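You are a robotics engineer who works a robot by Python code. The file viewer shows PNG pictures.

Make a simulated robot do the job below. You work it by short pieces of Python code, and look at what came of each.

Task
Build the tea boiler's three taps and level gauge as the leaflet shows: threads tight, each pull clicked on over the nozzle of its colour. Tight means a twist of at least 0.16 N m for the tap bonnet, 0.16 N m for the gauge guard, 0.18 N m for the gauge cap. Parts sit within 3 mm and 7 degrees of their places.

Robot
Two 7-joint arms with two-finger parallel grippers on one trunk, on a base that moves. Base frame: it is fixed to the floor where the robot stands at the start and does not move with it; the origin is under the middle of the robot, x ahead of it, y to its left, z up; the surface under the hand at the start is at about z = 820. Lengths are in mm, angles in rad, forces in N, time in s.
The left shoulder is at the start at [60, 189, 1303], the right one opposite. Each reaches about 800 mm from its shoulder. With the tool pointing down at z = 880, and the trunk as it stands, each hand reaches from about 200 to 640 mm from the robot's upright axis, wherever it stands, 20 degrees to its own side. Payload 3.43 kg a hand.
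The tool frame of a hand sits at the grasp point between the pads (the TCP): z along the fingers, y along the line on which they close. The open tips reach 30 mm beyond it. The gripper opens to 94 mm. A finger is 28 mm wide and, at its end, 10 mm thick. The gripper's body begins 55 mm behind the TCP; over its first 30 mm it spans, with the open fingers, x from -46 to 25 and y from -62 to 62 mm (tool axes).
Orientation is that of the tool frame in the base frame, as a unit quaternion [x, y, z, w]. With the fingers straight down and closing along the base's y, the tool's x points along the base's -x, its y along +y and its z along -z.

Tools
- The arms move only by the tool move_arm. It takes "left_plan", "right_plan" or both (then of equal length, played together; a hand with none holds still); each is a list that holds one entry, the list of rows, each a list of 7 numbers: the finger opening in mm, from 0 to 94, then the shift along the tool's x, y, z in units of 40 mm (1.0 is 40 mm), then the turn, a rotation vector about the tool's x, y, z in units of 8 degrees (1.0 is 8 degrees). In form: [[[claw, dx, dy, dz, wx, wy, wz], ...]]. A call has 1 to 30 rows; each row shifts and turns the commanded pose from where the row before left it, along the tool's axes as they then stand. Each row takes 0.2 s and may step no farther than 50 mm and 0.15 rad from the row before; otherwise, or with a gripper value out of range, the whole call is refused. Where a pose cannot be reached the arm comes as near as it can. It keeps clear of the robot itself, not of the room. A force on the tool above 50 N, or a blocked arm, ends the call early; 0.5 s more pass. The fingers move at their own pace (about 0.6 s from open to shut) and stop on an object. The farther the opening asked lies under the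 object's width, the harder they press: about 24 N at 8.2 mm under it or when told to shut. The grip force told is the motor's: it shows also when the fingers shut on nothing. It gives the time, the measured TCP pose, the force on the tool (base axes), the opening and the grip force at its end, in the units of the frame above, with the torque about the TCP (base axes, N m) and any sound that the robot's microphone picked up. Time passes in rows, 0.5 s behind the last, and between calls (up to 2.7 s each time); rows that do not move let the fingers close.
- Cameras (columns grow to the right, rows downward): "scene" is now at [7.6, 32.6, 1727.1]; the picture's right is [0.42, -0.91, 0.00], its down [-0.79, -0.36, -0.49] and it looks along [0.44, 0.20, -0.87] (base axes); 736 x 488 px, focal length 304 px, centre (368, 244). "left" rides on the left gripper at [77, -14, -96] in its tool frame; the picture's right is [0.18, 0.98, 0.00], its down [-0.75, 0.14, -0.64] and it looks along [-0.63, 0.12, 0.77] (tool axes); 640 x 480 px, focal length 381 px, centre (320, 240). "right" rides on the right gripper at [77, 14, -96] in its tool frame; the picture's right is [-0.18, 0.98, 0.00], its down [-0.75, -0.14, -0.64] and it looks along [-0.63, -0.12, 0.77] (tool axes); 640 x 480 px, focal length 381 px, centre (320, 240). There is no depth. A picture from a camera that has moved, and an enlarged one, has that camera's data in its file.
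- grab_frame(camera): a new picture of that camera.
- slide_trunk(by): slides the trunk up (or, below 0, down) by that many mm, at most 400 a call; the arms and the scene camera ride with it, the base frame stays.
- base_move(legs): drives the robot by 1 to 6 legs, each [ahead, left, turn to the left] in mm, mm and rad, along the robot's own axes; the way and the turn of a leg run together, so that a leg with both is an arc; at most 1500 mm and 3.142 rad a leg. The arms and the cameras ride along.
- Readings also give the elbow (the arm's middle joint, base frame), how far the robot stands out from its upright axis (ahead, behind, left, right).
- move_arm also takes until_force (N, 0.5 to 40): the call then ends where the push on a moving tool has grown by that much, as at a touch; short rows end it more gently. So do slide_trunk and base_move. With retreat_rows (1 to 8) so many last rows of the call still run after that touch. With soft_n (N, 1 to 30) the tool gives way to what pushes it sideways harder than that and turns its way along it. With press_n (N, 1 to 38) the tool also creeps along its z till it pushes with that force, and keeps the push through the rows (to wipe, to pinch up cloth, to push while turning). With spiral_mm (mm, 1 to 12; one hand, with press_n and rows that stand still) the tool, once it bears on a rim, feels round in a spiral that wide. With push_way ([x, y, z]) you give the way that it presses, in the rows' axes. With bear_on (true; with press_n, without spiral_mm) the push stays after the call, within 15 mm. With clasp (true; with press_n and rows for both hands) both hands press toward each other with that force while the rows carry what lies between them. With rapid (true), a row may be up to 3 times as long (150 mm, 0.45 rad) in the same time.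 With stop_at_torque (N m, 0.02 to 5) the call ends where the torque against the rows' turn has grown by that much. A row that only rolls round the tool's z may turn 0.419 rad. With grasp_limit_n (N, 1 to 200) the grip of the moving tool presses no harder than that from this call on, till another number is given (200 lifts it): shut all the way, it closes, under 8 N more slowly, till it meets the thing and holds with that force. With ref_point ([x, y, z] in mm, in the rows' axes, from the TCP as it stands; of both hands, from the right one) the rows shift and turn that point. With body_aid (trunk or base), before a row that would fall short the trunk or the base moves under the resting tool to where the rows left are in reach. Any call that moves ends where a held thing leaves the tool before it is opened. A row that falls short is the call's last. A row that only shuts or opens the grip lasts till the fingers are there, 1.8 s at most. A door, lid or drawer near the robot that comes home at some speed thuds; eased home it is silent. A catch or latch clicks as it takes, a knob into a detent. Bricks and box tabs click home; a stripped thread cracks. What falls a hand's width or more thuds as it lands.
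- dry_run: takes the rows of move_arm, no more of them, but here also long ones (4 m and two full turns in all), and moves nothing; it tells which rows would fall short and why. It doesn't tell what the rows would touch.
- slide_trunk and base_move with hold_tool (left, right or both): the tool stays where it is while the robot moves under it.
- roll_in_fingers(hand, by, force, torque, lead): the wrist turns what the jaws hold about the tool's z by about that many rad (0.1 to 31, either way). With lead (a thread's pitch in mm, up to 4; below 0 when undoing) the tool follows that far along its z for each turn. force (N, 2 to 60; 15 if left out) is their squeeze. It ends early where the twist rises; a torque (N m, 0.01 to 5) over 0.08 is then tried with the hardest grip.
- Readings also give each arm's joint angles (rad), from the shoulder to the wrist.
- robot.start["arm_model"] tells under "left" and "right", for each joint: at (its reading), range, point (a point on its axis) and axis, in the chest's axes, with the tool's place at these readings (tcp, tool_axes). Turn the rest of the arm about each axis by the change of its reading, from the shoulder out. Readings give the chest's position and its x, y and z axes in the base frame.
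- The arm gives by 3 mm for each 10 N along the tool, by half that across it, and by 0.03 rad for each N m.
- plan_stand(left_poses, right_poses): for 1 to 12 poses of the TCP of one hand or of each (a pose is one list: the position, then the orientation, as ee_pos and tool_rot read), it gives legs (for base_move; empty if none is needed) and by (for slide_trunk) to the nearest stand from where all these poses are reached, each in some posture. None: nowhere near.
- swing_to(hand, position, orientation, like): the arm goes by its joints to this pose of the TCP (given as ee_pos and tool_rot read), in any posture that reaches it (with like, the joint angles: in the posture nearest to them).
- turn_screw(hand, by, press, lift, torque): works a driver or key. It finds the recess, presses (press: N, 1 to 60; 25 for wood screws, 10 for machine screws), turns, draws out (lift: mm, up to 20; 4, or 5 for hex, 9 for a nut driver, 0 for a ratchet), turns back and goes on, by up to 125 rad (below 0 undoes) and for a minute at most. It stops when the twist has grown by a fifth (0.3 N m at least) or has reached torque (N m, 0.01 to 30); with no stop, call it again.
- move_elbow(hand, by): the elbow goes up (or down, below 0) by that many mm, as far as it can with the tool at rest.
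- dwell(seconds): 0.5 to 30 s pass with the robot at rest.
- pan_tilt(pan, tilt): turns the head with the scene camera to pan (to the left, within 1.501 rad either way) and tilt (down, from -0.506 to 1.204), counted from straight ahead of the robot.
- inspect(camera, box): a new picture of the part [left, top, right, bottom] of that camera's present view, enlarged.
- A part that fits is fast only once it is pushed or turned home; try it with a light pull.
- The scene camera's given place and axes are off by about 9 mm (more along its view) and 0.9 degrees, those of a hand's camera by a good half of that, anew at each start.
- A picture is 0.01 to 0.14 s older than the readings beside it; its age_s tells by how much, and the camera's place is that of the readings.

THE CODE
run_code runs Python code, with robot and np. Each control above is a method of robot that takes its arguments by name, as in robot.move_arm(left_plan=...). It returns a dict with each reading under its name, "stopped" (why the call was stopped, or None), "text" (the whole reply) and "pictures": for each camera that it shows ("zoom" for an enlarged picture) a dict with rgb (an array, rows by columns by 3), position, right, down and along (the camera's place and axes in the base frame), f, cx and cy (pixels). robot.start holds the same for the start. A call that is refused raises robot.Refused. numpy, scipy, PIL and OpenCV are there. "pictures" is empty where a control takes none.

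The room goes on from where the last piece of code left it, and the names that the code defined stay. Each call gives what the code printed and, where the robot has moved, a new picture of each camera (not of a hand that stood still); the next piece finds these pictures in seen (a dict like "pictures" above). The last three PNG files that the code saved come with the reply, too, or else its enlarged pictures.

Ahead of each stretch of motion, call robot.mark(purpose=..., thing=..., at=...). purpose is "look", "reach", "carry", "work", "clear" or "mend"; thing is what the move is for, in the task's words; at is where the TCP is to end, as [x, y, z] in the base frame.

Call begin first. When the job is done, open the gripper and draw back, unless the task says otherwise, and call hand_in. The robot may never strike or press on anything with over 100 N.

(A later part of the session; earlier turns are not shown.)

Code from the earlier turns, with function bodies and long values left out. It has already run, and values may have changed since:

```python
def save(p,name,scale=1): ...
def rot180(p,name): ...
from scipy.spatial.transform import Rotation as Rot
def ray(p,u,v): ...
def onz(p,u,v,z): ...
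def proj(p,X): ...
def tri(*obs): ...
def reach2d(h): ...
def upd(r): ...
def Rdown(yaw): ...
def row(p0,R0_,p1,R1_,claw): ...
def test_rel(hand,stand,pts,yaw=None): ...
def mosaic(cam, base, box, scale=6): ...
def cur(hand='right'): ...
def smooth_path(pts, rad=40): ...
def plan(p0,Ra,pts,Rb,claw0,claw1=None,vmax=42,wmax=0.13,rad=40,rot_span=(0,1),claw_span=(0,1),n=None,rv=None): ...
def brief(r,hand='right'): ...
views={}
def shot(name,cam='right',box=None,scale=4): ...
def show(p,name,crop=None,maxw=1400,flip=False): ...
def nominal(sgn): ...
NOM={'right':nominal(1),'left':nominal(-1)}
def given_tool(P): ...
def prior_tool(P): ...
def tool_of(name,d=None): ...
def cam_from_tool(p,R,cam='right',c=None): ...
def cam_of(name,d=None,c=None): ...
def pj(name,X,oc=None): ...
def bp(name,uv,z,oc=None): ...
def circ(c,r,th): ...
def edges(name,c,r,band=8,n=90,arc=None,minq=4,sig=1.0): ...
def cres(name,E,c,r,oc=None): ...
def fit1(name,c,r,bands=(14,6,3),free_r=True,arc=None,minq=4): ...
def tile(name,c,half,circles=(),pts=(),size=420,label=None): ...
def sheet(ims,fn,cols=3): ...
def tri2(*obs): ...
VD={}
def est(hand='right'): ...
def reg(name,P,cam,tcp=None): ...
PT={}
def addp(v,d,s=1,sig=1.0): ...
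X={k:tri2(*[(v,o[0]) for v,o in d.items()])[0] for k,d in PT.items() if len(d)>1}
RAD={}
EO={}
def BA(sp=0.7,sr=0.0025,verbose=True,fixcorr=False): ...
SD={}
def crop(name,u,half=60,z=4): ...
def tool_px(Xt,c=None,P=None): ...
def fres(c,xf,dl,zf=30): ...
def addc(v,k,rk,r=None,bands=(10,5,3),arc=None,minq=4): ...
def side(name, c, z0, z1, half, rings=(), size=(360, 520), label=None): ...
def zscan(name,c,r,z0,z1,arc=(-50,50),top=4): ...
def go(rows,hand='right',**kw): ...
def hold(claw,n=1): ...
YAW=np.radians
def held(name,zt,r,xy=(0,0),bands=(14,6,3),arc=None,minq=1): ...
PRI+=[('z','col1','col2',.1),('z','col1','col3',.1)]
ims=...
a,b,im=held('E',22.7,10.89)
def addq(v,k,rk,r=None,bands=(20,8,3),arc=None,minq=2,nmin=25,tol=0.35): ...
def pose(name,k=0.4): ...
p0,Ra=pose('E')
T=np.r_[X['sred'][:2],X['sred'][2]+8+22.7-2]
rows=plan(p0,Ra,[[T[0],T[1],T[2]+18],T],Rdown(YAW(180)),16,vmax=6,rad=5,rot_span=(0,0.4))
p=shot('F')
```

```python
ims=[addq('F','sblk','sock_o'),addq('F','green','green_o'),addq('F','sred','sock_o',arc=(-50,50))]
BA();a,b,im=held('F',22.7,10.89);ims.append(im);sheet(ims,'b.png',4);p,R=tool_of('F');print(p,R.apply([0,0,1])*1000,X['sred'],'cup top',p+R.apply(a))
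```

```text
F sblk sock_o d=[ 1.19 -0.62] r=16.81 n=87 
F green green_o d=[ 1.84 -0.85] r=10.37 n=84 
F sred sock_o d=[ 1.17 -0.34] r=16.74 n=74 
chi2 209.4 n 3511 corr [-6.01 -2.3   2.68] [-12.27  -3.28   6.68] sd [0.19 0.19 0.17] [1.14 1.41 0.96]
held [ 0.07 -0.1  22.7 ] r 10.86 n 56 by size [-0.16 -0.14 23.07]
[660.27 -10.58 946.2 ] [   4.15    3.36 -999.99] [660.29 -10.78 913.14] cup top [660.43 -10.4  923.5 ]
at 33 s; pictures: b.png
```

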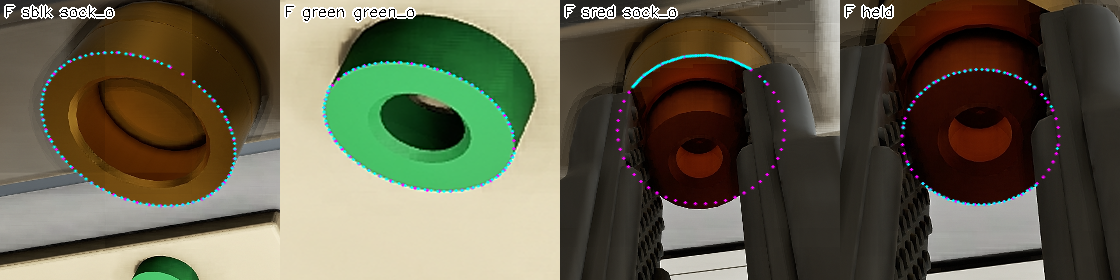

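```python
def on_tool_x(uv,x):
    P=views['C'];o,C=cam_from_tool(np.zeros(3),Rot.identity());d=C@np.array([(uv[0]*2+1-P['cx'])/P['f'],(uv[1]*2+1-P['cy'])/P['f'],1]);return o+d*(x-o[0])/d[0]
for uv in [(810,255),(840,326),(878,326),(912,402),(985,537),(1025,572)]: print(uv,on_tool_x(uv,13.5)-[0,22.15,0])
OBST={}
def setob(k,xy,prof): OBST[k]=(np.array(xy[:2],float),prof)   # prof: list of (radius, top z)
for i in '123':
    setob('cup'+i,X['cup'+i],[(11,849.5)]);setob('stem'+i,X['stem'+i],[(9,849),(4,891)]);setob('spr'+i,X['spr'+i],[(7.5,845)])
for k in ('bonA','bonB','bonC'): setob(k,X[k],[(22.5,860),(19,870),(15,880)])
for k in ('red','blu','blk'): setob(k,X[k],[(13,876)])
setob('tube',X['tube'],[(8,927.5)]);setob('guard',X['guard'],[(18,856),(13.5,946)]);setob('cap',X['cap'],[(18,852)]);setob('yel',X['yel'],[(11,842)]);setob('green',X['green'],[(10.5,836)])
for k in ('sred','sblk','sblu'): setob(k,X[k],[(17,913.3)])
setob('spig',X['spig'],[(13,906),(4,929)])
def box_pts(x,y,z,st=3.):
    g=[np.linspace(a,b,max(2,int(abs(b-a)/st)+1)) for a,b in(x,y,z)];G=np.stack(np.meshgrid(*g,indexing='ij'),-1)
    m=np.zeros(G.shape[:3],bool);m[[0,-1]]=1;m[:,[0,-1]]=1;m[:,:,[0,-1]]=1;return G[m]
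_body=np.vstack([box_pts((-46,25),(-62,62),(-85,-55),4),box_pts((-50,40),(-70,70),(-130,-85),8)])
_cam=NOM['right'][0]+box_pts((-23,23),(-23,23),(-26,2),4)@NOM['right'][1].T
def hand_pts(w):
    f=np.vstack([box_pts((-14,14),(0,10.5),(8,30),2),box_pts((-14,14),(0,19),(-12,9)),box_pts((-15,15),(0,24),(-55,-12))])+[0,w/2,0]
    return dict(fing=np.vstack([f,f*[1,-1,1]]),body=_body,cam=_cam)
def clear(p,R,w,skip=(),top=3):
    out=[]
    for part,Q in hand_pts(w).items():
        W=p+R.apply(Q)
        for k,(xy,prof) in OBST.items():
            if k in skip or np.linalg.norm(xy-p[:2])>170: continue
            d=np.linalg.norm(W[:,:2]-xy,axis=1)
            out.append((round(float(min(np.hypot(np.maximum(d-r,0),np.maximum(W[:,2]-z,0)).min() for r,z in prof)),1),part,k))
        # leaflet: plate from x=558 at z=820 to x=425 at z=1085, y<52
        n=np.array([265,133.])/np.hypot(265,133);dn=(W[:,0]-558)*n[0]+(W[:,2]-820)*n[1]
        out.append((round(float(np.sqrt(np.maximum(dn,0)**2+np.maximum(W[:,1]-52,0)**2+np.maximum(W[:,2]-1090,0)**2).min()),1),part,'leaflet'))
    return sorted(out)[:top]
def walk(p,R,rows):
    out=[]
    for r_ in rows:
        p=p+R.apply(np.array(r_[1:4])*40);R=R*Rot.from_rotvec(np.array(r_[4:7])*np.radians(8));out.append((p,R,r_[0]))
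    return out
def path_clear(p,R,rows,skip=()):
    return sorted((clear(q,S,w,skip,1)[0],i) for i,(q,S,w) in enumerate(walk(p,R,rows)))[:2]
for y in (-80,-90,-100,-110):
    for off in (0,3):
        R=Rdown(YAW(y));print(y,off,clear(np.r_[X['cup2'][:2],872.5]-R.apply([off,0,0]),R,34,('cup2',)))
```

```text
(810, 255) [13.5   9.15 27.04]
(840, 326) [13.5   8.98  3.  ]
(878, 326) [13.5  13.85  1.26]
(912, 402) [ 13.5   13.28 -17.32]
(985, 537) [ 13.5   13.69 -40.66]
(1025, 572) [ 13.5   15.52 -45.63]
-80 0 [(4.6, 'body', 'tube'), (6.2, 'cam', 'guard'), (15.5, 'fing', 'spr1')]
-80 3 [(6.2, 'cam', 'guard'), (7.6, 'body', 'tube'), (17.9, 'fing', 'spr1')]
-90 0 [(4.6, 'body', 'tube'), (6.2, 'cam', 'guard'), (18.6, 'fing', 'spr1')]
-90 3 [(6.2, 'cam', 'guard'), (7.6, 'body', 'tube'), (17.9, 'fing', 'bonC')]
-100 0 [(3.5, 'body', 'tube'), (6.6, 'cam', 'guard'), (14.9, 'fing', 'tube')]
-100 3 [(6.5, 'body', 'tube'), (7.0, 'cam', 'guard'), (13.4, 'fing', 'bonC')]
-110 0 [(1.5, 'body', 'tube'), (10.5, 'fing', 'bonC'), (11.4, 'fing', 'tube')]
-110 3 [(4.4, 'body', 'tube'), (7.8, 'fing', 'bonC'), (14.4, 'fing', 'tube')]
at 33 s; pictures: none, as the robot has not moved
```

```python
p0,Ra=pose('F')
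robot.mark(purpose='carry',thing='orange seat cup',at=[660.3,-10.8,943.6])
p1=p0+[0,-0.3,-2.6];Rb=Rdown(YAW(180));Rm=Ra*Rot.from_rotvec(0.6*(Ra.inv()*Rb).as_rotvec())
r=go([row(p0,Ra,p1,Rm,16)]+hold(30))
OBST.pop('cup3');setob('sred',X['sred'],[(17,913.3),(11,921.5)])
R2=Rdown(YAW(-100));T=np.r_[X['cup2'][:2],962]-R2.apply([3,0,0])
rows=plan(p1,Rb,[[p1[0],p1[1],985],[600,150,990],[T[0]+30,T[1]-20,985],T],R2,30,36,rad=50,rot_span=(0.15,0.95))
print(len(rows),path_clear(p1,Rb,rows),robot.dry_run(right_plan=[rows])['text'])
robot.mark(purpose='reach',thing='orange seat cup',at=T.tolist())
r=go(rows)
p=shot('G');print(T,prior_tool(p)[0]);show(p,'a.png',maxw=1280)
```

```text
t 33.9 pos [660.6, -10.8, 945.3] yaw -179.9 tilt [-0.004, -0.0] F [-0.3, 2.6, 5.8] M [0.05, -0.03, 0.02] w 29.8 gf 0.1 q [0.447, 0.976, 0.325, 1.562, -0.01, 0.278, 1.14] stopped None
    ["right joints allow a turn about the tool's z of: [1.745, -4.014]"]
16 [((3.9, 'fing', 'sred'), 0), ((19.5, 'fing', 'tube'), 15)] every row is in reach
t 37.7 pos [353.7, 326.3, 963.0] yaw -100.1 tilt [-0.0013, 0.0015] F [1.0, -0.2, 0.2] M [0.0, 0.0, -0.02] w 35.4 gf 0.1 q [1.52, 1.126, 0.176, 1.281, -0.003, 0.557, -1.335] stopped None
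    ["right joints allow a turn about the tool's z of: [4.363, -1.571]"]
[353.12 325.38 962.  ] [354.08 325.63 963.01]
at 38 s; pictures: scene, right, a.png
```

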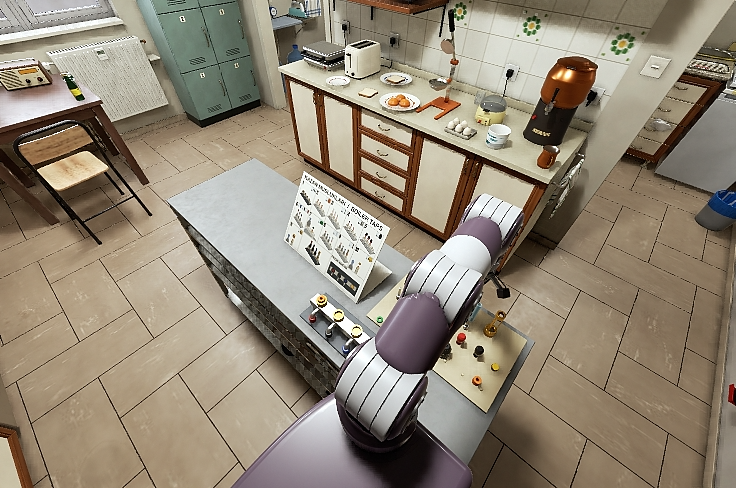

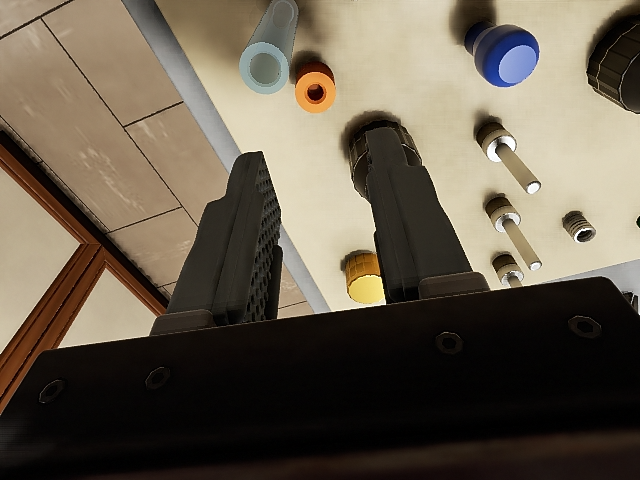

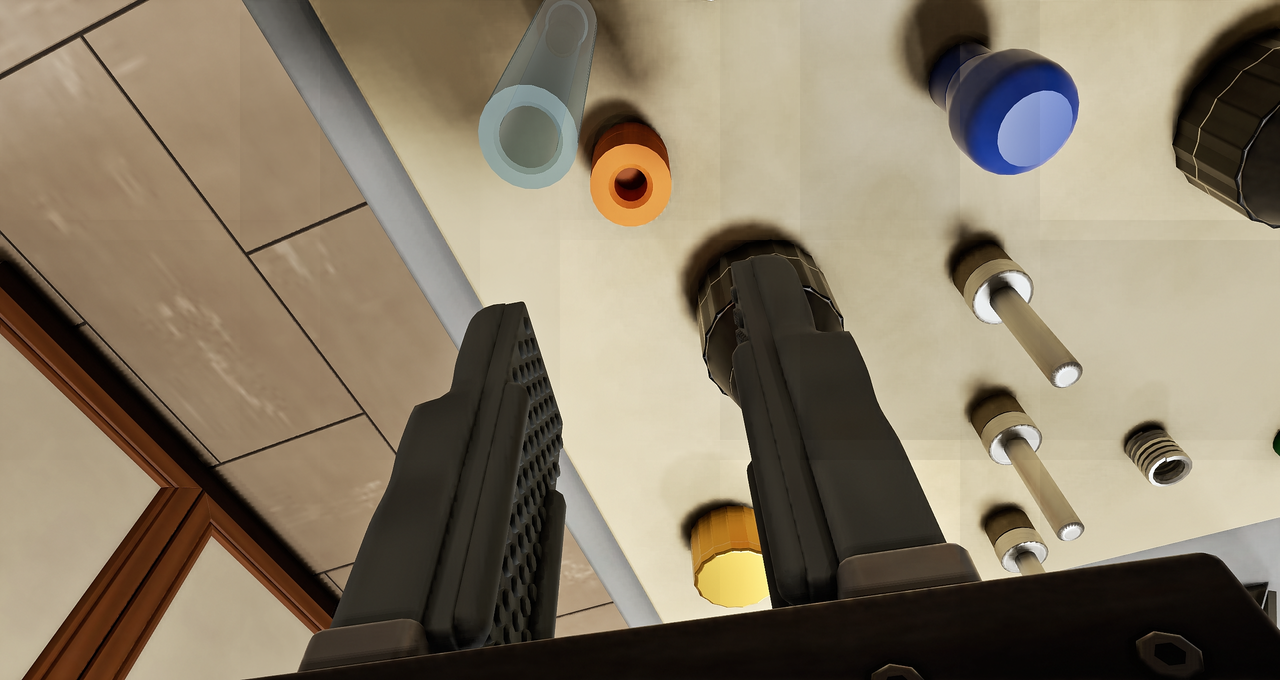

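```python
TIP=32.
ims=[addq('G','cup2','cup_o'),addq('G','tube','tube_o',7.4),addq('C','tube','tube_o'),addq('G','blu','pull_t',7.0),addq('C','blu','pull_t'),addq('G','spr2','spr_o'),addq('M2','tube','tube_o',bands=(5,3)),addq('M2','red','pull_t',bands=(5,3)),addq('M2','blk','pull_t',bands=(5,3),minq=1),addq('M2','blu','pull_t',bands=(5,3))]
addp('G',dict(stem1=(1068,375),stem2=(1072,532)),2,4)
BA();sheet(ims,'b.png',5)
p0,Ra=pose('G');print(p0,Ra.apply([0,0,1])*1000,RAD)
for k in ('cup2','tube','blu','red','blk','stem1','stem2','stem3','sred','sblk','sblu'): print(k,X[k],SD[k])
r=robot.inspect(camera='scene',box=[300,285,375,360]);save(r['pictures']['zoom'],'c.png')
```

```text
G cup2 cup_o d=[-0.52 -1.01] r=10.92 n=88 
G tube tube_o d=[-0.93 -0.95] r=7.97 n=90 
C tube tube_o d=[-0.56  0.35] r=7.95 n=90 DROPPED
G blu pull_t d=[-0.84 -3.01] r=8.03 n=74 
C blu pull_t d=[-1.54 -0.02] r=8.01 n=81 DROPPED
G spr2 spr_o d=[ 0.38 -0.94] r=6.60 n=69 DROPPED
M2 tube tube_o d=[0.94 0.98] r=6.27 n=54 DROPPED
M2 red pull_t d=[-1.54 -0.23] r=8.17 n=70 DROPPED
M2 blk pull_t d=[-1.11  0.66] r=8.09 n=68 DROPPED
M2 blu pull_t d=[-2.53 -1.38] r=8.11 n=71 DROPPED
chi2 247.4 n 3773 corr [-5.98 -2.28  2.69] [-11.93  -3.47   6.32] sd [0.18 0.18 0.17] [1.08 1.37 0.93]
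[354.63 326.37 963.03] [   0.51    3.4  -999.99] {'sock_o': np.float64(16.892660746174922), 'sock_i': np.float64(12.402399136509251), 'cup_o': np.float64(10.89466914433062), 'green_o': np.float64(10.421139715421017), 'spr_o': np.float64(7.094811103270451), 'bon_i': np.float64(4.7693018558524365), 'tube_o': np.float64(7.965637278759449), 'pull_t': np.float64(7.990210874028843)}
cup2 [353.54 328.08 849.59] [0.42 0.39 0.45]
tube [350.37 365.7  927.02] [0.45 0.41 0.5 ]
blu [445.77 315.71 876.49] [0.39 0.4  0.52]
red [445.37 375.88 876.49] [0.87 0.74 0.53]
blk [444.87 435.12 876.49] [0.72 0.65 0.53]
stem1 [445.56 256.   891.09] [0.37 0.4  0.5 ]
stem2 [445.35 196.34 891.1 ] [0.36 0.35 0.5 ]
stem3 [445.91 136.95 891.09] [0.89 0.79 0.51]
sred [660.28 -10.86 913.19] [0.36 0.35 0.42]
sblk [660.14  64.06 913.19] [0.33 0.3  0.41]
sblu [660.   138.99 913.18] [0.33 0.31 0.42]
at 38 s; pictures: b.png, c.png
```

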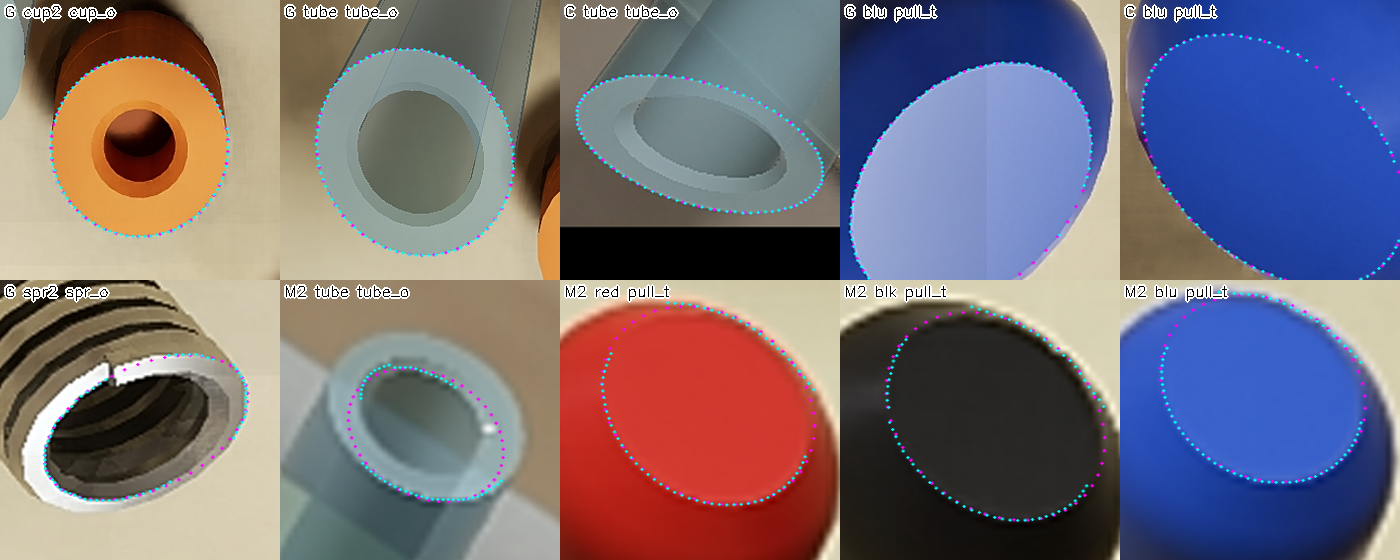

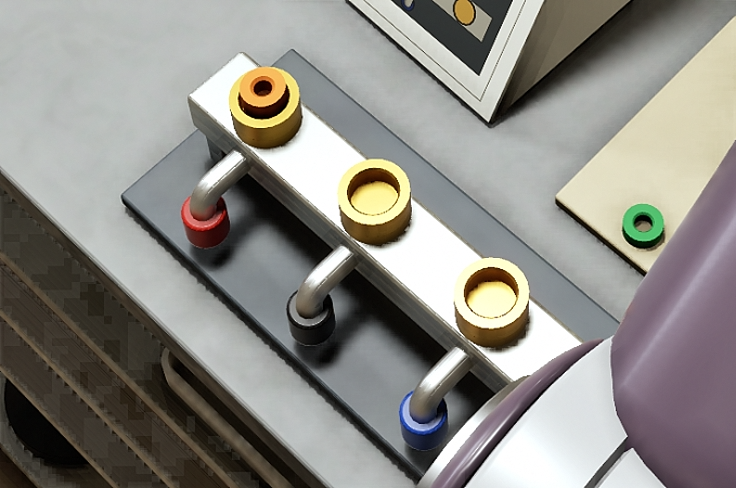

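```python
for v,k,rk,b in [('C','tube','tube_o',(8,3)),('C','blu','pull_t',(14,6,3)),('M2','red','pull_t',(5,3)),('M2','blk','pull_t',(5,3)),('M2','blu','pull_t',(5,3))]: addq(v,k,rk,bands=b,minq=1)
BA();setob('tube',X['tube'],[(8,927.5)])
RC=Rdown(YAW(-100))   # commanded orientation
def descend_grip(view,T,R,w_open,w_grip,skip,w0=None,above=30,vmax=26,**kw):
    p0,_=tool_of(view)
    rows=plan(p0,RC,[[T[0],T[1],T[2]+min(above,0.7*(p0[2]-T[2]))],T],R,w0 or w_open,w_open,vmax=vmax,rad=15,rot_span=(0,0.5),claw_span=(0,0.5))
    c=path_clear(p0,RC,rows,skip);print('clearance',c);assert c[0][0][0]>2
    return go(rows+hold(w_open)+hold(w_grip,2),**kw)
T=np.r_[X['cup2'][:2],X['cup2'][2]+24.3]-RC.apply([3,0,0])
robot.mark(purpose='reach',thing='orange seat cup',at=T.tolist())
r=descend_grip('G',T,RC,34,16,('cup2',),above=60)
assert 18.5<r['right_grip_width']<22.5
OBST.pop('cup2')
H=np.r_[X['sblk'][:2],974]-RC.apply([3,0,0])
rows=plan(T,RC,[[T[0],T[1],965],[T[0]+50,T[1]-45,985],[H[0],H[1],990],H],RC,16,rad=45)
print(path_clear(T,RC,rows))
robot.mark(purpose='carry',thing='orange seat cup',at=[H[0],H[1],945.5])
r=go(rows)
p=shot('H');print(H,prior_tool(p)[0]);show(p,'a.png',maxw=1280)
```

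```text
C tube tube_o d=[-0.25  0.27] r=7.95 n=90 
C blu pull_t d=[-0.89  0.94] r=7.97 n=84 
M2 red pull_t d=[-1.38 -0.19] r=8.16 n=71 
M2 blk pull_t d=[-0.92  0.6 ] r=8.09 n=68 
M2 blu pull_t d=[-1.6   0.09] r=8.11 n=68 
chi2 252.4 n 4144 corr [-5.99 -2.33  2.68] [-12.34  -3.4    6.37] sd [0.18 0.17 0.17] [1.03 1.32 0.92]
clearance [((6.6, 'body', 'tube'), 5), ((9.5, 'body', 'tube'), 4)]
t 40.2 pos [351.9, 324.7, 873.4] yaw -100.1 tilt [-0.0015, -0.0013] F [-0.1, 0.0, 0.2] M [-0.02, 0.0, 0.05] w 21.0 gf 14.4 q [1.518, 1.398, 0.166, 1.059, -0.002, 0.518, -1.335] stopped None
    ["right joints allow a turn about the tool's z of: [4.363, -1.571]"]
[((13.4, 'body', 'tube'), 0), ((16.5, 'fing', 'tube'), 1)]
t 43.6 pos [658.6, 61.4, 974.4] yaw -100.1 tilt [-0.0028, 0.0002] F [0.2, 0.6, -0.3] M [0.03, -0.02, 0.0] w 21.0 gf 14.7 q [0.543, 0.742, 0.475, 1.789, -0.003, 0.136, -0.358] stopped None
    ["right joints allow a turn about the tool's z of: [3.316, -2.618]"]
[659.62  61.18 974.  ] [658.76  60.75 974.16]
at 44 s; pictures: scene, right, a.png
```

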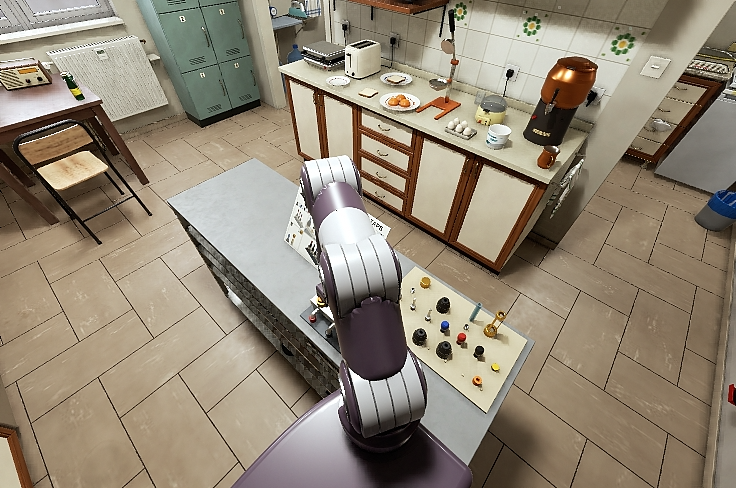

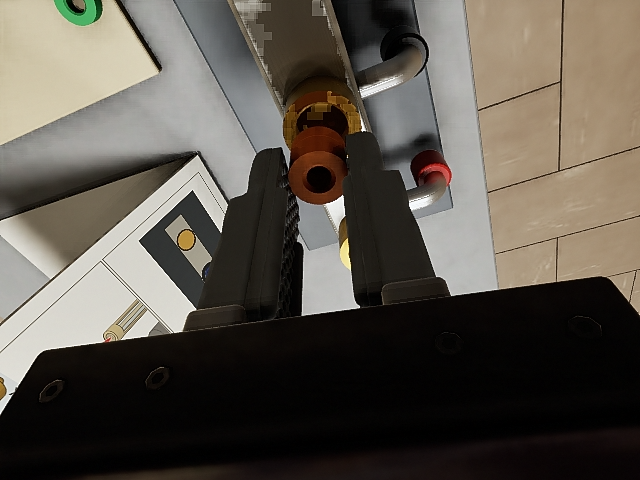

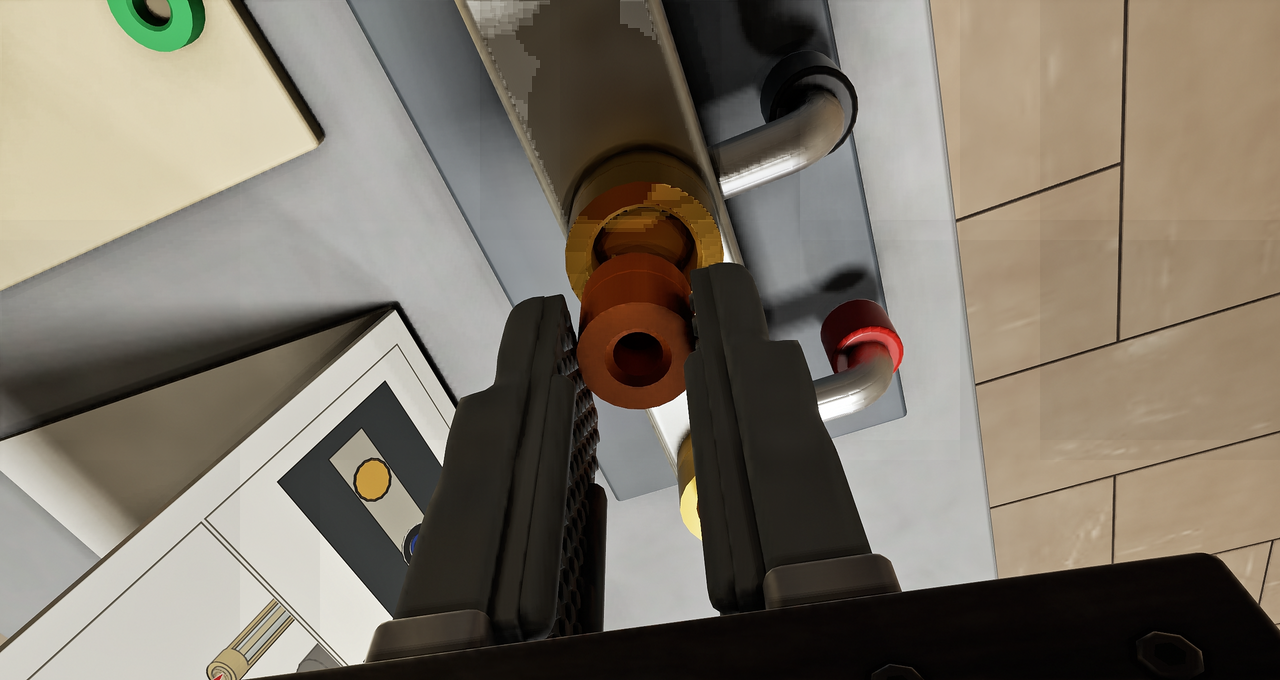

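```python
ims=[addq('H','sblk','sock_o'),addq('H','green','green_o')]
BA();a,b,im=held('H',24.,10.89,xy=(2.5,0));ims.append(im);sheet(ims,'b.png',4);p0,R=tool_of('H');print(p0,R.apply([0,0,1])*1000,X['sblk'],'cup top',p0+R.apply(a),p0+R.apply(b))
```

```text
H sblk sock_o d=[ 0.8  -0.92] r=16.89 n=46 
H green green_o d=[ 0.78 -0.59] r=10.43 n=46 
chi2 261.2 n 4242 corr [-5.94 -2.34  2.68] [-12.42  -3.75   6.3 ] sd [0.17 0.16 0.16] [0.98 1.24 0.91]
held [ 1.56 -0.19 24.  ] r 10.93 n 67 by size [ 1.85 -0.15 23.52]
[658.13  61.53 974.09] [   -1.48     0.71 -1000.  ] [660.33  64.01 913.32] cup top [658.18  63.12 950.09] [658.28  63.39 950.57]
at 44 s; pictures: b.png
```

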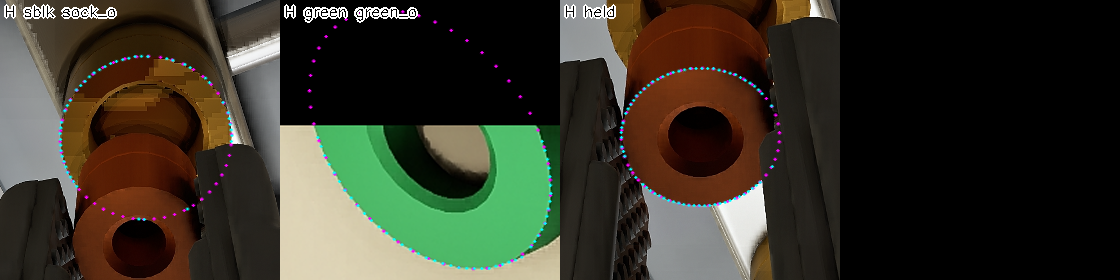

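```python
def insert(view,off,target,claw,over=0.5,fmax=4,settle=0.45,vmax=6):
    # off: a point of the held part in the tool frame; target: where that point has to end
    p0,R=tool_of(view);T=np.array(target,float)-R.apply(off)-[0,0,over]
    rows=plan(p0,RC,[[T[0],T[1],p0[2]-settle*(p0[2]-T[2])],T],RC,claw,vmax=vmax,rad=4)
    r=go(rows,until_force=fmax);print('aim',T,'short by %.1f'%(r['right_ee_pos'][2]-T[2]))
    return r,T
robot.mark(purpose='carry',thing='orange seat cup',at=[660.2,62.3,945])
r,T=insert('H',(a+b)/2,np.r_[X['sblk'][:2],X['sblk'][2]+8],16,over=0.3)
assert r['right_ee_pos'][2]-T[2]<2.8
setob('sblk',X['sblk'],[(17,913.3),(11,921.5)])
R2=Rdown(YAW(-150));H=np.r_[X['cup1'][:2],940]
p1=np.r_[T[:2],r['right_ee_pos'][2]]
rows=hold(32)+plan(p1,RC,[[p1[0],p1[1],985],[560,400,975],H],R2,32,36,rad=50,rot_span=(0.1,0.95))
print(len(rows),path_clear(p1,RC,rows[2:] and rows),robot.dry_run(right_plan=[rows])['text'])
robot.mark(purpose='reach',thing='orange seat cup',at=H.tolist())
r=go(rows);RC=R2
p=shot('I');print(H,prior_tool(p)[0]);show(p,'a.png',maxw=1280)
```

```text
t 45.5 pos [659.7, 60.4, 951.4] yaw -100.1 tilt [-0.0013, 0.0015] F [0.1, 0.5, -0.4] M [0.02, -0.02, -0.03] w 21.0 gf 13.8 q [0.539, 0.806, 0.49, 1.744, -0.009, 0.101, -0.349] stopped stopped in row 7 (right hand): the force on the tool changed by as much as was asked; the commanded pose now lies on the row's line, as far along as the tool got
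    ["right joints allow a turn about the tool's z of: [3.316, -2.618]", "stopped in row 7 (right hand): the force on the tool changed by as much as was asked; the commanded pose now lies on the row's line, as far along as the tool got"]
aim [660.23  62.29 944.78] short by 6.6
Traceback (most recent call last):
  File "code33", line 10, in <module>
    assert r['right_ee_pos'][2]-T[2]<2.8
           ^^^^^^^^^^^^^^^^^^^^^^^^^^^^^
AssertionError
at 46 s; pictures: scene, right
```

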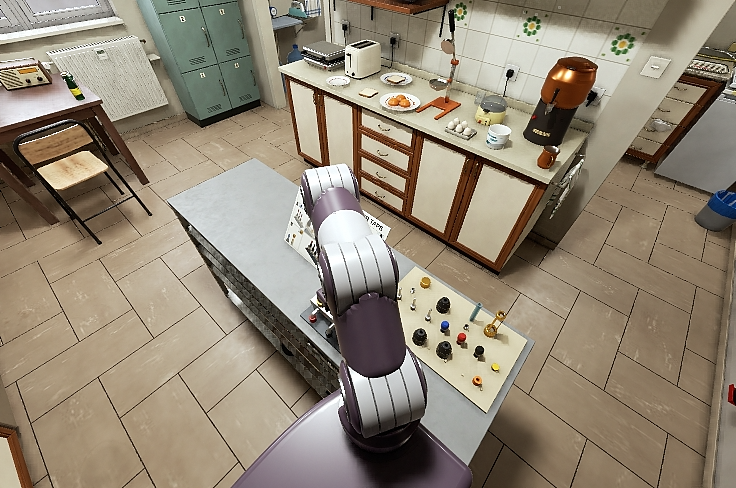

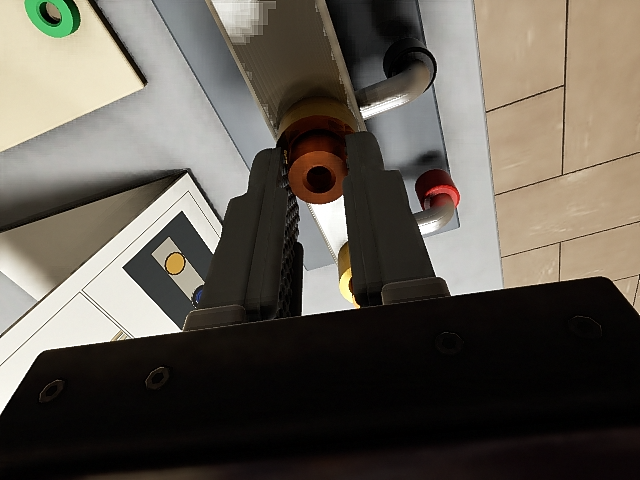

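```python
p=shot('H2');ims=[addq('H2','sblk','sock_o',arc=(-60,60)),addq('H2','green','green_o')]
BA();a,b,im=held('H2',23.8,10.89,xy=(1.7,0));ims.append(im);sheet(ims,'b.png',4);p0,R=tool_of('H2');print(p0,R.apply([0,0,1])*1000,X['sblk'],'cup top',p0+R.apply(a),p0+R.apply(b))
show(p,'a.png',crop=(900,300,1700,900))
```

```text
H2 sblk sock_o d=[-0.36 -1.61] r=16.85 n=84 
H2 green green_o d=[-0.36 -1.52] r=10.44 n=57 
chi2 271.0 n 4389 corr [-5.94 -2.32  2.67] [-12.31  -3.69   6.41] sd [0.17 0.16 0.16] [0.95 1.2  0.9 ]
held [ 1.69 -0.17 23.8 ] r 10.90 n 72 by size [ 1.72 -0.16 23.74]
[659.82  61.37 950.96] [  -1.66    2.73 -999.99] [660.29  63.85 913.38] cup top [659.91  63.13 927.17] [659.92  63.16 927.23]
at 46 s; pictures: b.png, a.png
```

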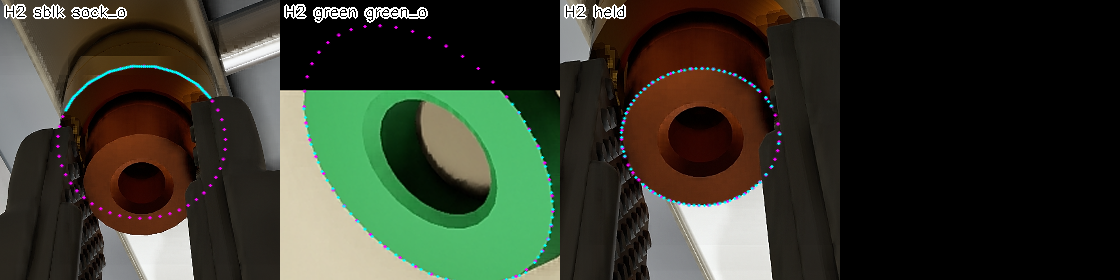

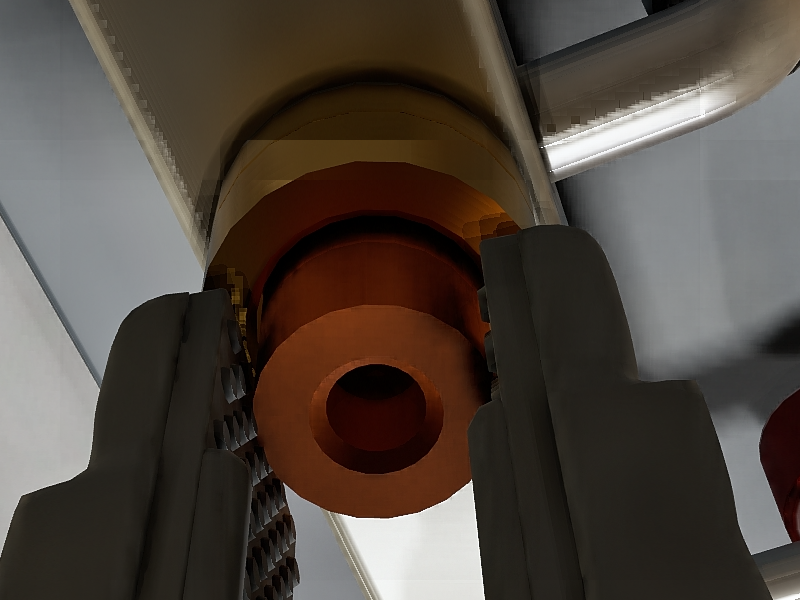

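```python
T=p0+[0.3,0.5,-5.9]
robot.mark(purpose='carry',thing='orange seat cup',at=T.tolist())
r=go(plan(p0,RC,[T],RC,16,vmax=3),until_force=8)
assert r['right_ee_pos'][2]-T[2]<2.8
setob('sblk',X['sblk'],[(17,913.3),(11,921.5)])
R2=Rdown(YAW(-150));H=np.r_[X['cup1'][:2],940]
p1=T
rows=hold(32)+plan(p1,RC,[[p1[0],p1[1],985],[560,400,975],H],R2,32,36,rad=50,rot_span=(0.1,0.95))
print(len(rows),path_clear(p1,RC,rows),robot.dry_run(right_plan=[rows])['text'])
robot.mark(purpose='reach',thing='orange seat cup',at=H.tolist())
r=go(rows);RC=R2
p=shot('I');print(H,prior_tool(p)[0]);show(p,'a.png',maxw=1280)
```

```text
t 46.3 pos [661.5, 61.8, 946.7] yaw -100.0 tilt [-0.0043, -0.001] F [-0.6, -0.6, 5.7] M [-0.05, 0.01, 0.01] w 21.0 gf 14.5 q [0.539, 0.819, 0.496, 1.735, -0.007, 0.087, -0.349] stopped None
    ["right joints allow a turn about the tool's z of: [3.316, -3.142]"]
15 [((1.8, 'fing', 'sblk'), 0), ((5.9, 'fing', 'sblk'), 1)] every row is in reach
t 51.1 pos [518.6, 474.2, 938.3] yaw -150.0 tilt [0.0, 0.0] F [-0.2, 1.0, 0.3] M [-0.01, -0.01, 0.02] w 35.6 gf 0.1 q [1.944, 0.801, 0.571, 1.681, -0.01, 0.089, -0.88] stopped None
    ["right joints allow a turn about the tool's z of: [6.283, -4.887]"]
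[516.96 473.5  940.  ] [518.68 474.49 938.43]
at 51 s; pictures: scene, right, a.png
```

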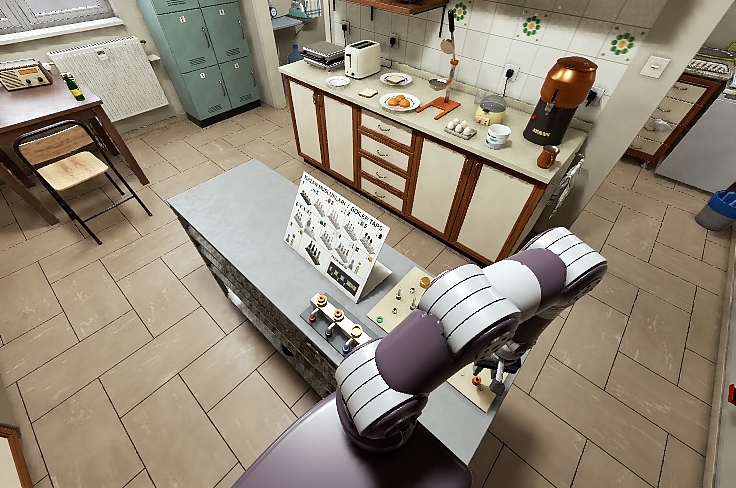

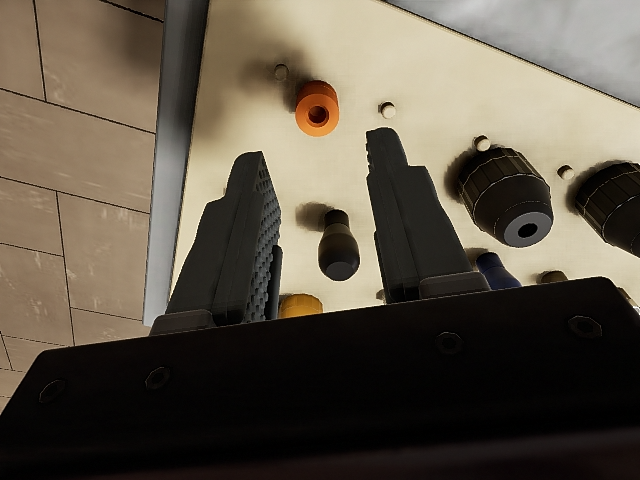

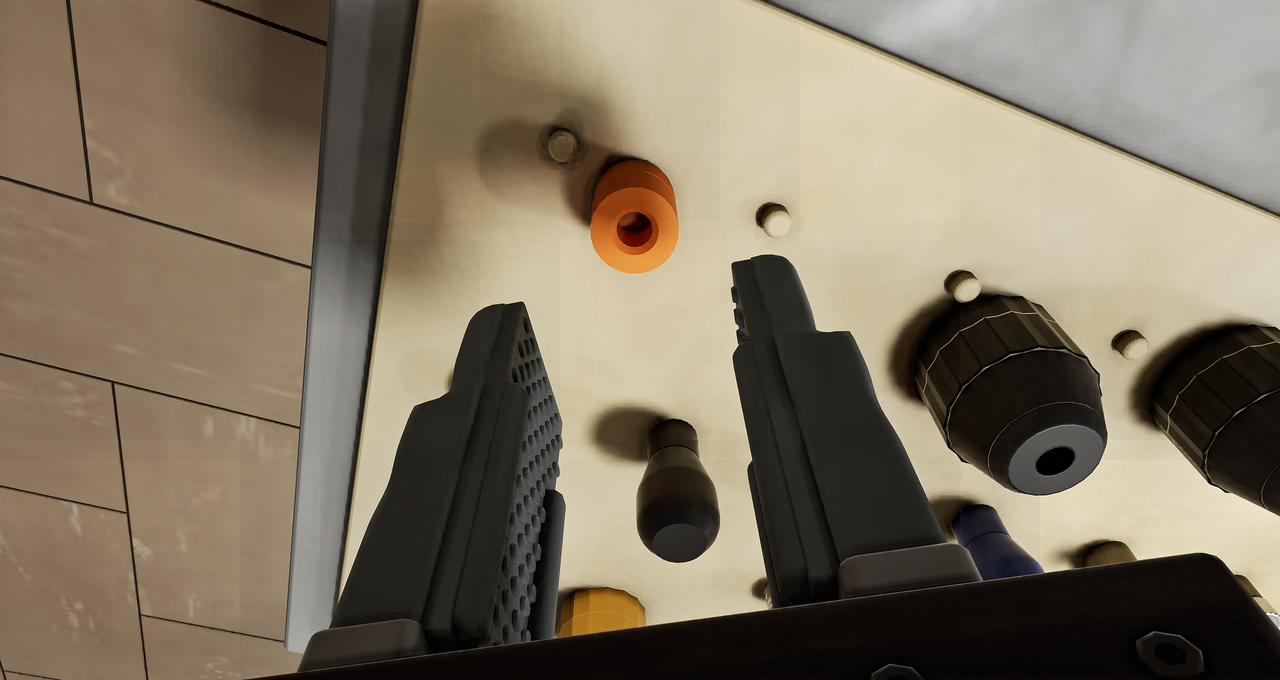

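```python
ims=[addq('I','cup1','cup_o'),addq('I','bonA','bon_i'),addq('I','blk','pull_t',minq=1)]
BA();assert ('I','cup1','cup_o') in EO
T=np.r_[X['cup1'][:2],X['cup1'][2]+25]
robot.mark(purpose='reach',thing='orange seat cup',at=T.tolist())
r=descend_grip('I',T,RC,34,16,('cup1',))
assert 18.5<r['right_grip_width']<22.5
OBST.pop('cup1')
R2=Rdown(YAW(-170));H=np.r_[X['sblu'][:2],972]
rows=plan(T,RC,[[T[0],T[1],960],[585,300,990],[H[0],H[1],992],H],R2,16,rad=45,rot_span=(0.15,0.9))
print(path_clear(T,RC,rows),robot.dry_run(right_plan=[rows])['text'])
robot.mark(purpose='carry',thing='orange seat cup',at=[H[0],H[1],946])
r=go(rows);RC=R2
p=shot('J');print(H,prior_tool(p)[0]);show(p,'a.png',maxw=1280)
ims+=[addq('J','sblu','sock_o'),addq('J','green','green_o')]
BA();a,b,im=held('J',24.7,10.89);ims.append(im);sheet(ims,'b.png',3);p0,R=tool_of('J');print(p0,R.apply([0,0,1])*1000,X['sblu'],'cup top',p0+R.apply(a),p0+R.apply(b))
```

```text
I cup1 cup_o d=[-0.01  1.16] r=10.85 n=88 
I bonA bon_i d=[-0.09  2.08] r=4.72 n=71 
I blk pull_t d=[0.75 1.57] r=7.86 n=81 
chi2 284.9 n 4635 corr [-5.89 -2.34  2.68] [-12.36  -4.04   6.22] sd [0.16 0.16 0.16] [0.92 1.13 0.87]
clearance [((34.8, 'fing', 'yel'), 3), ((36.3, 'fing', 'yel'), 2)]
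t 53.3 pos [515.3, 474.8, 875.6] yaw -149.9 tilt [0.0019, 0.0005] F [0.0, -0.2, 1.1] M [-0.03, -0.03, 0.0] w 20.9 gf 14.0 q [1.941, 1.012, 0.578, 1.508, -0.021, 0.044, -0.867] stopped None
    ["right joints allow a turn about the tool's z of: [6.283, -4.887]"]
[((28.7, 'fing', 'sblu'), 12), ((35.5, 'fing', 'spig'), 9)] every row is in reach
t 56.9 pos [659.2, 137.6, 972.3] yaw -169.9 tilt [0.0, 0.0] F [0.2, 0.1, -1.2] M [0.01, -0.01, 0.01] w 20.9 gf 14.2 q [0.684, 0.513, 0.787, 1.84, 0.867, 0.0, -0.15] stopped None
    ["right joints allow a turn about the tool's z of: [5.061, -6.283]"]
[660.14 138.79 972.  ] [659.28 138.12 973.12]
J sblu sock_o d=[-0.11  0.75] r=16.86 n=49 
J green green_o d=[0.06 0.72] r=10.42 n=81 
chi2 291.7 n 4771 corr [-5.88 -2.34  2.68] [-12.35  -4.06   6.19] sd [0.16 0.15 0.16] [0.89 1.1  0.86]
held [ 0.8  -0.05 24.7 ] r 10.82 n 61 by size [ 0.33 -0.13 25.49]
[659.47 137.47 973.28] [    0.22    -1.06 -1000.  ] [660.1  138.88 913.2 ] cup top [660.26 137.64 948.58] [659.78 137.63 947.79]
at 57 s; pictures: scene, right, a.png, b.png
```

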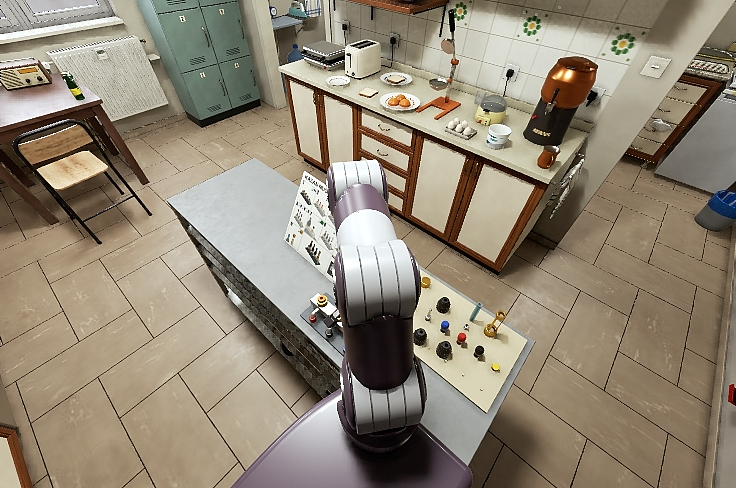

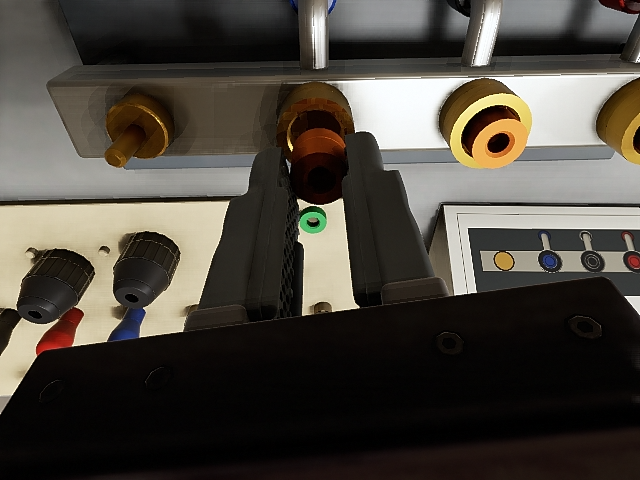

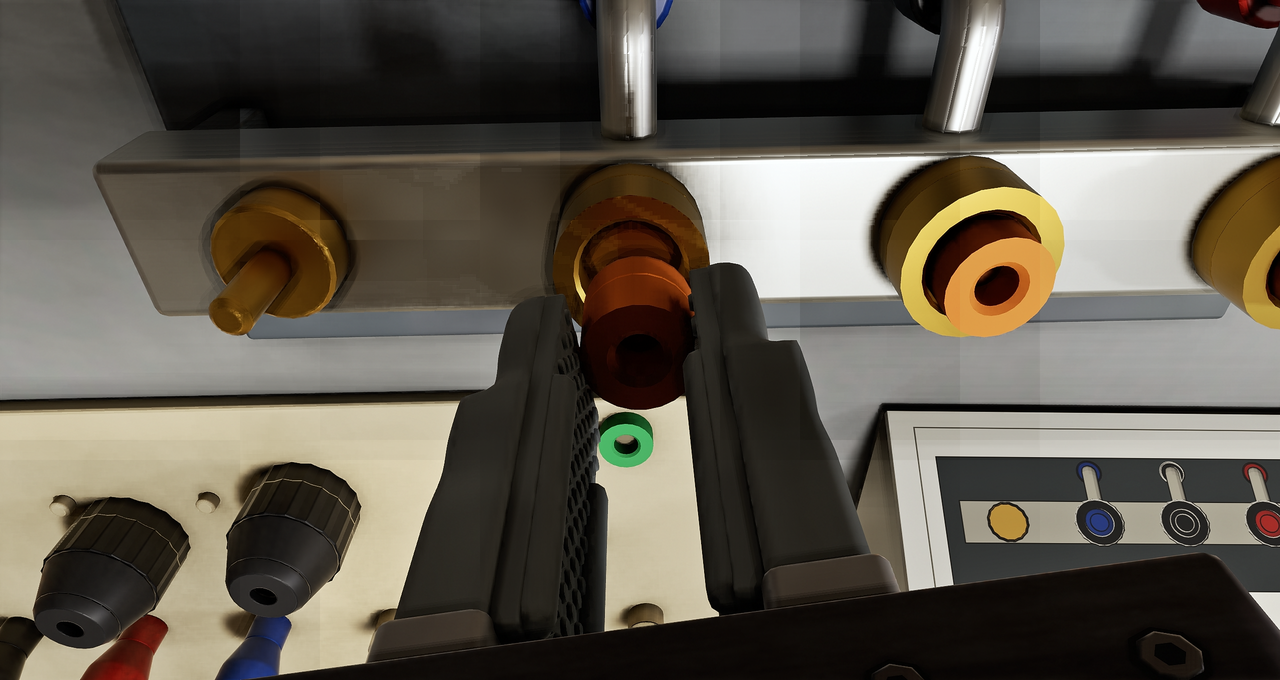

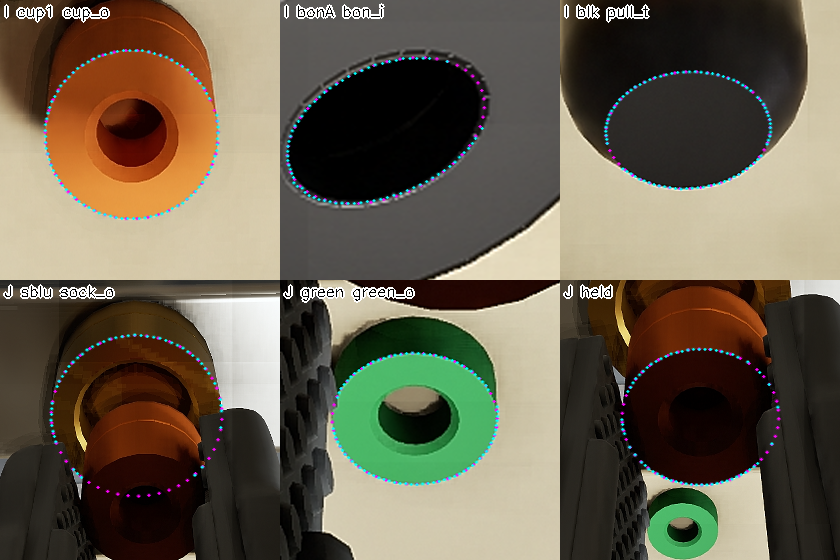

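```python
X['cblk']=np.r_[X['sblk'][:2],921.3];PRI.append(('xy','cblk','sblk',0.4))
X['gb']=np.r_[X['spig'][:2],906.0];PRI.append(('xy','gb','spig',0.1));addp('J',dict(spig=(230,320)),2,4)
ims=[addq('J','cblk','cup_o'),addq('J','sblk','sock_o'),addq('J','bonA','bon_i'),addq('J','bonB','bon_i')]
BA();print('cblk',X['cblk'],X['sblk'],'spig',X['spig'])
a,b,im=held('J',25.2,10.89)
robot.mark(purpose='carry',thing='orange seat cup',at=[659.8,138.9,946.4])
r,T=insert('J',(a+b)/2,np.r_[X['sblu'][:2],X['sblu'][2]+8],16,over=0.0,fmax=8,settle=0.35,vmax=5)
sheet(ims,'b.png',4)
```

```text
J cblk cup_o d=[-1.37 -1.36] r=11.11 n=88 
J sblk sock_o d=[-0.07 -0.08] r=16.91 n=70 
J bonA bon_i d=[ 0.44 -0.12] r=4.59 n=81 
J bonB bon_i d=[ 0.24 -0.02] r=4.64 n=80 
chi2 330.5 n 5102 corr [-5.9  -2.31  2.68] [-12.18  -3.91   6.18] sd [0.15 0.15 0.16] [0.88 1.08 0.86]
cblk [660.25  63.98 923.87] [660.27  63.96 913.26] spig [659.64 218.66 928.79]
held [ 0.5  -0.09 25.2 ] r 10.86 n 61 by size [ 0.33 -0.13 25.5 ]
t 58.7 pos [659.0, 139.8, 957.7] yaw -169.9 tilt [0.0022, -0.0018] F [-0.6, 0.2, -0.3] M [-0.02, 0.02, -0.02] w 21.0 gf 14.6 q [0.689, 0.499, 0.897, 1.742, 0.86, 0.002, -0.148] stopped stopped in row 7 (right hand): the force on the tool changed by as much as was asked; the commanded pose now lies on the row's line, as far along as the tool got
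    ["right joints allow a turn about the tool's z of: [5.061, -6.283]", "stopped in row 7 (right hand): the force on the tool changed by as much as was asked; the commanded pose now lies on the row's line, as far along as the tool got"]
aim [659.75 138.67 946.6 ] short by 11.1
at 59 s; pictures: scene, right, b.png
```

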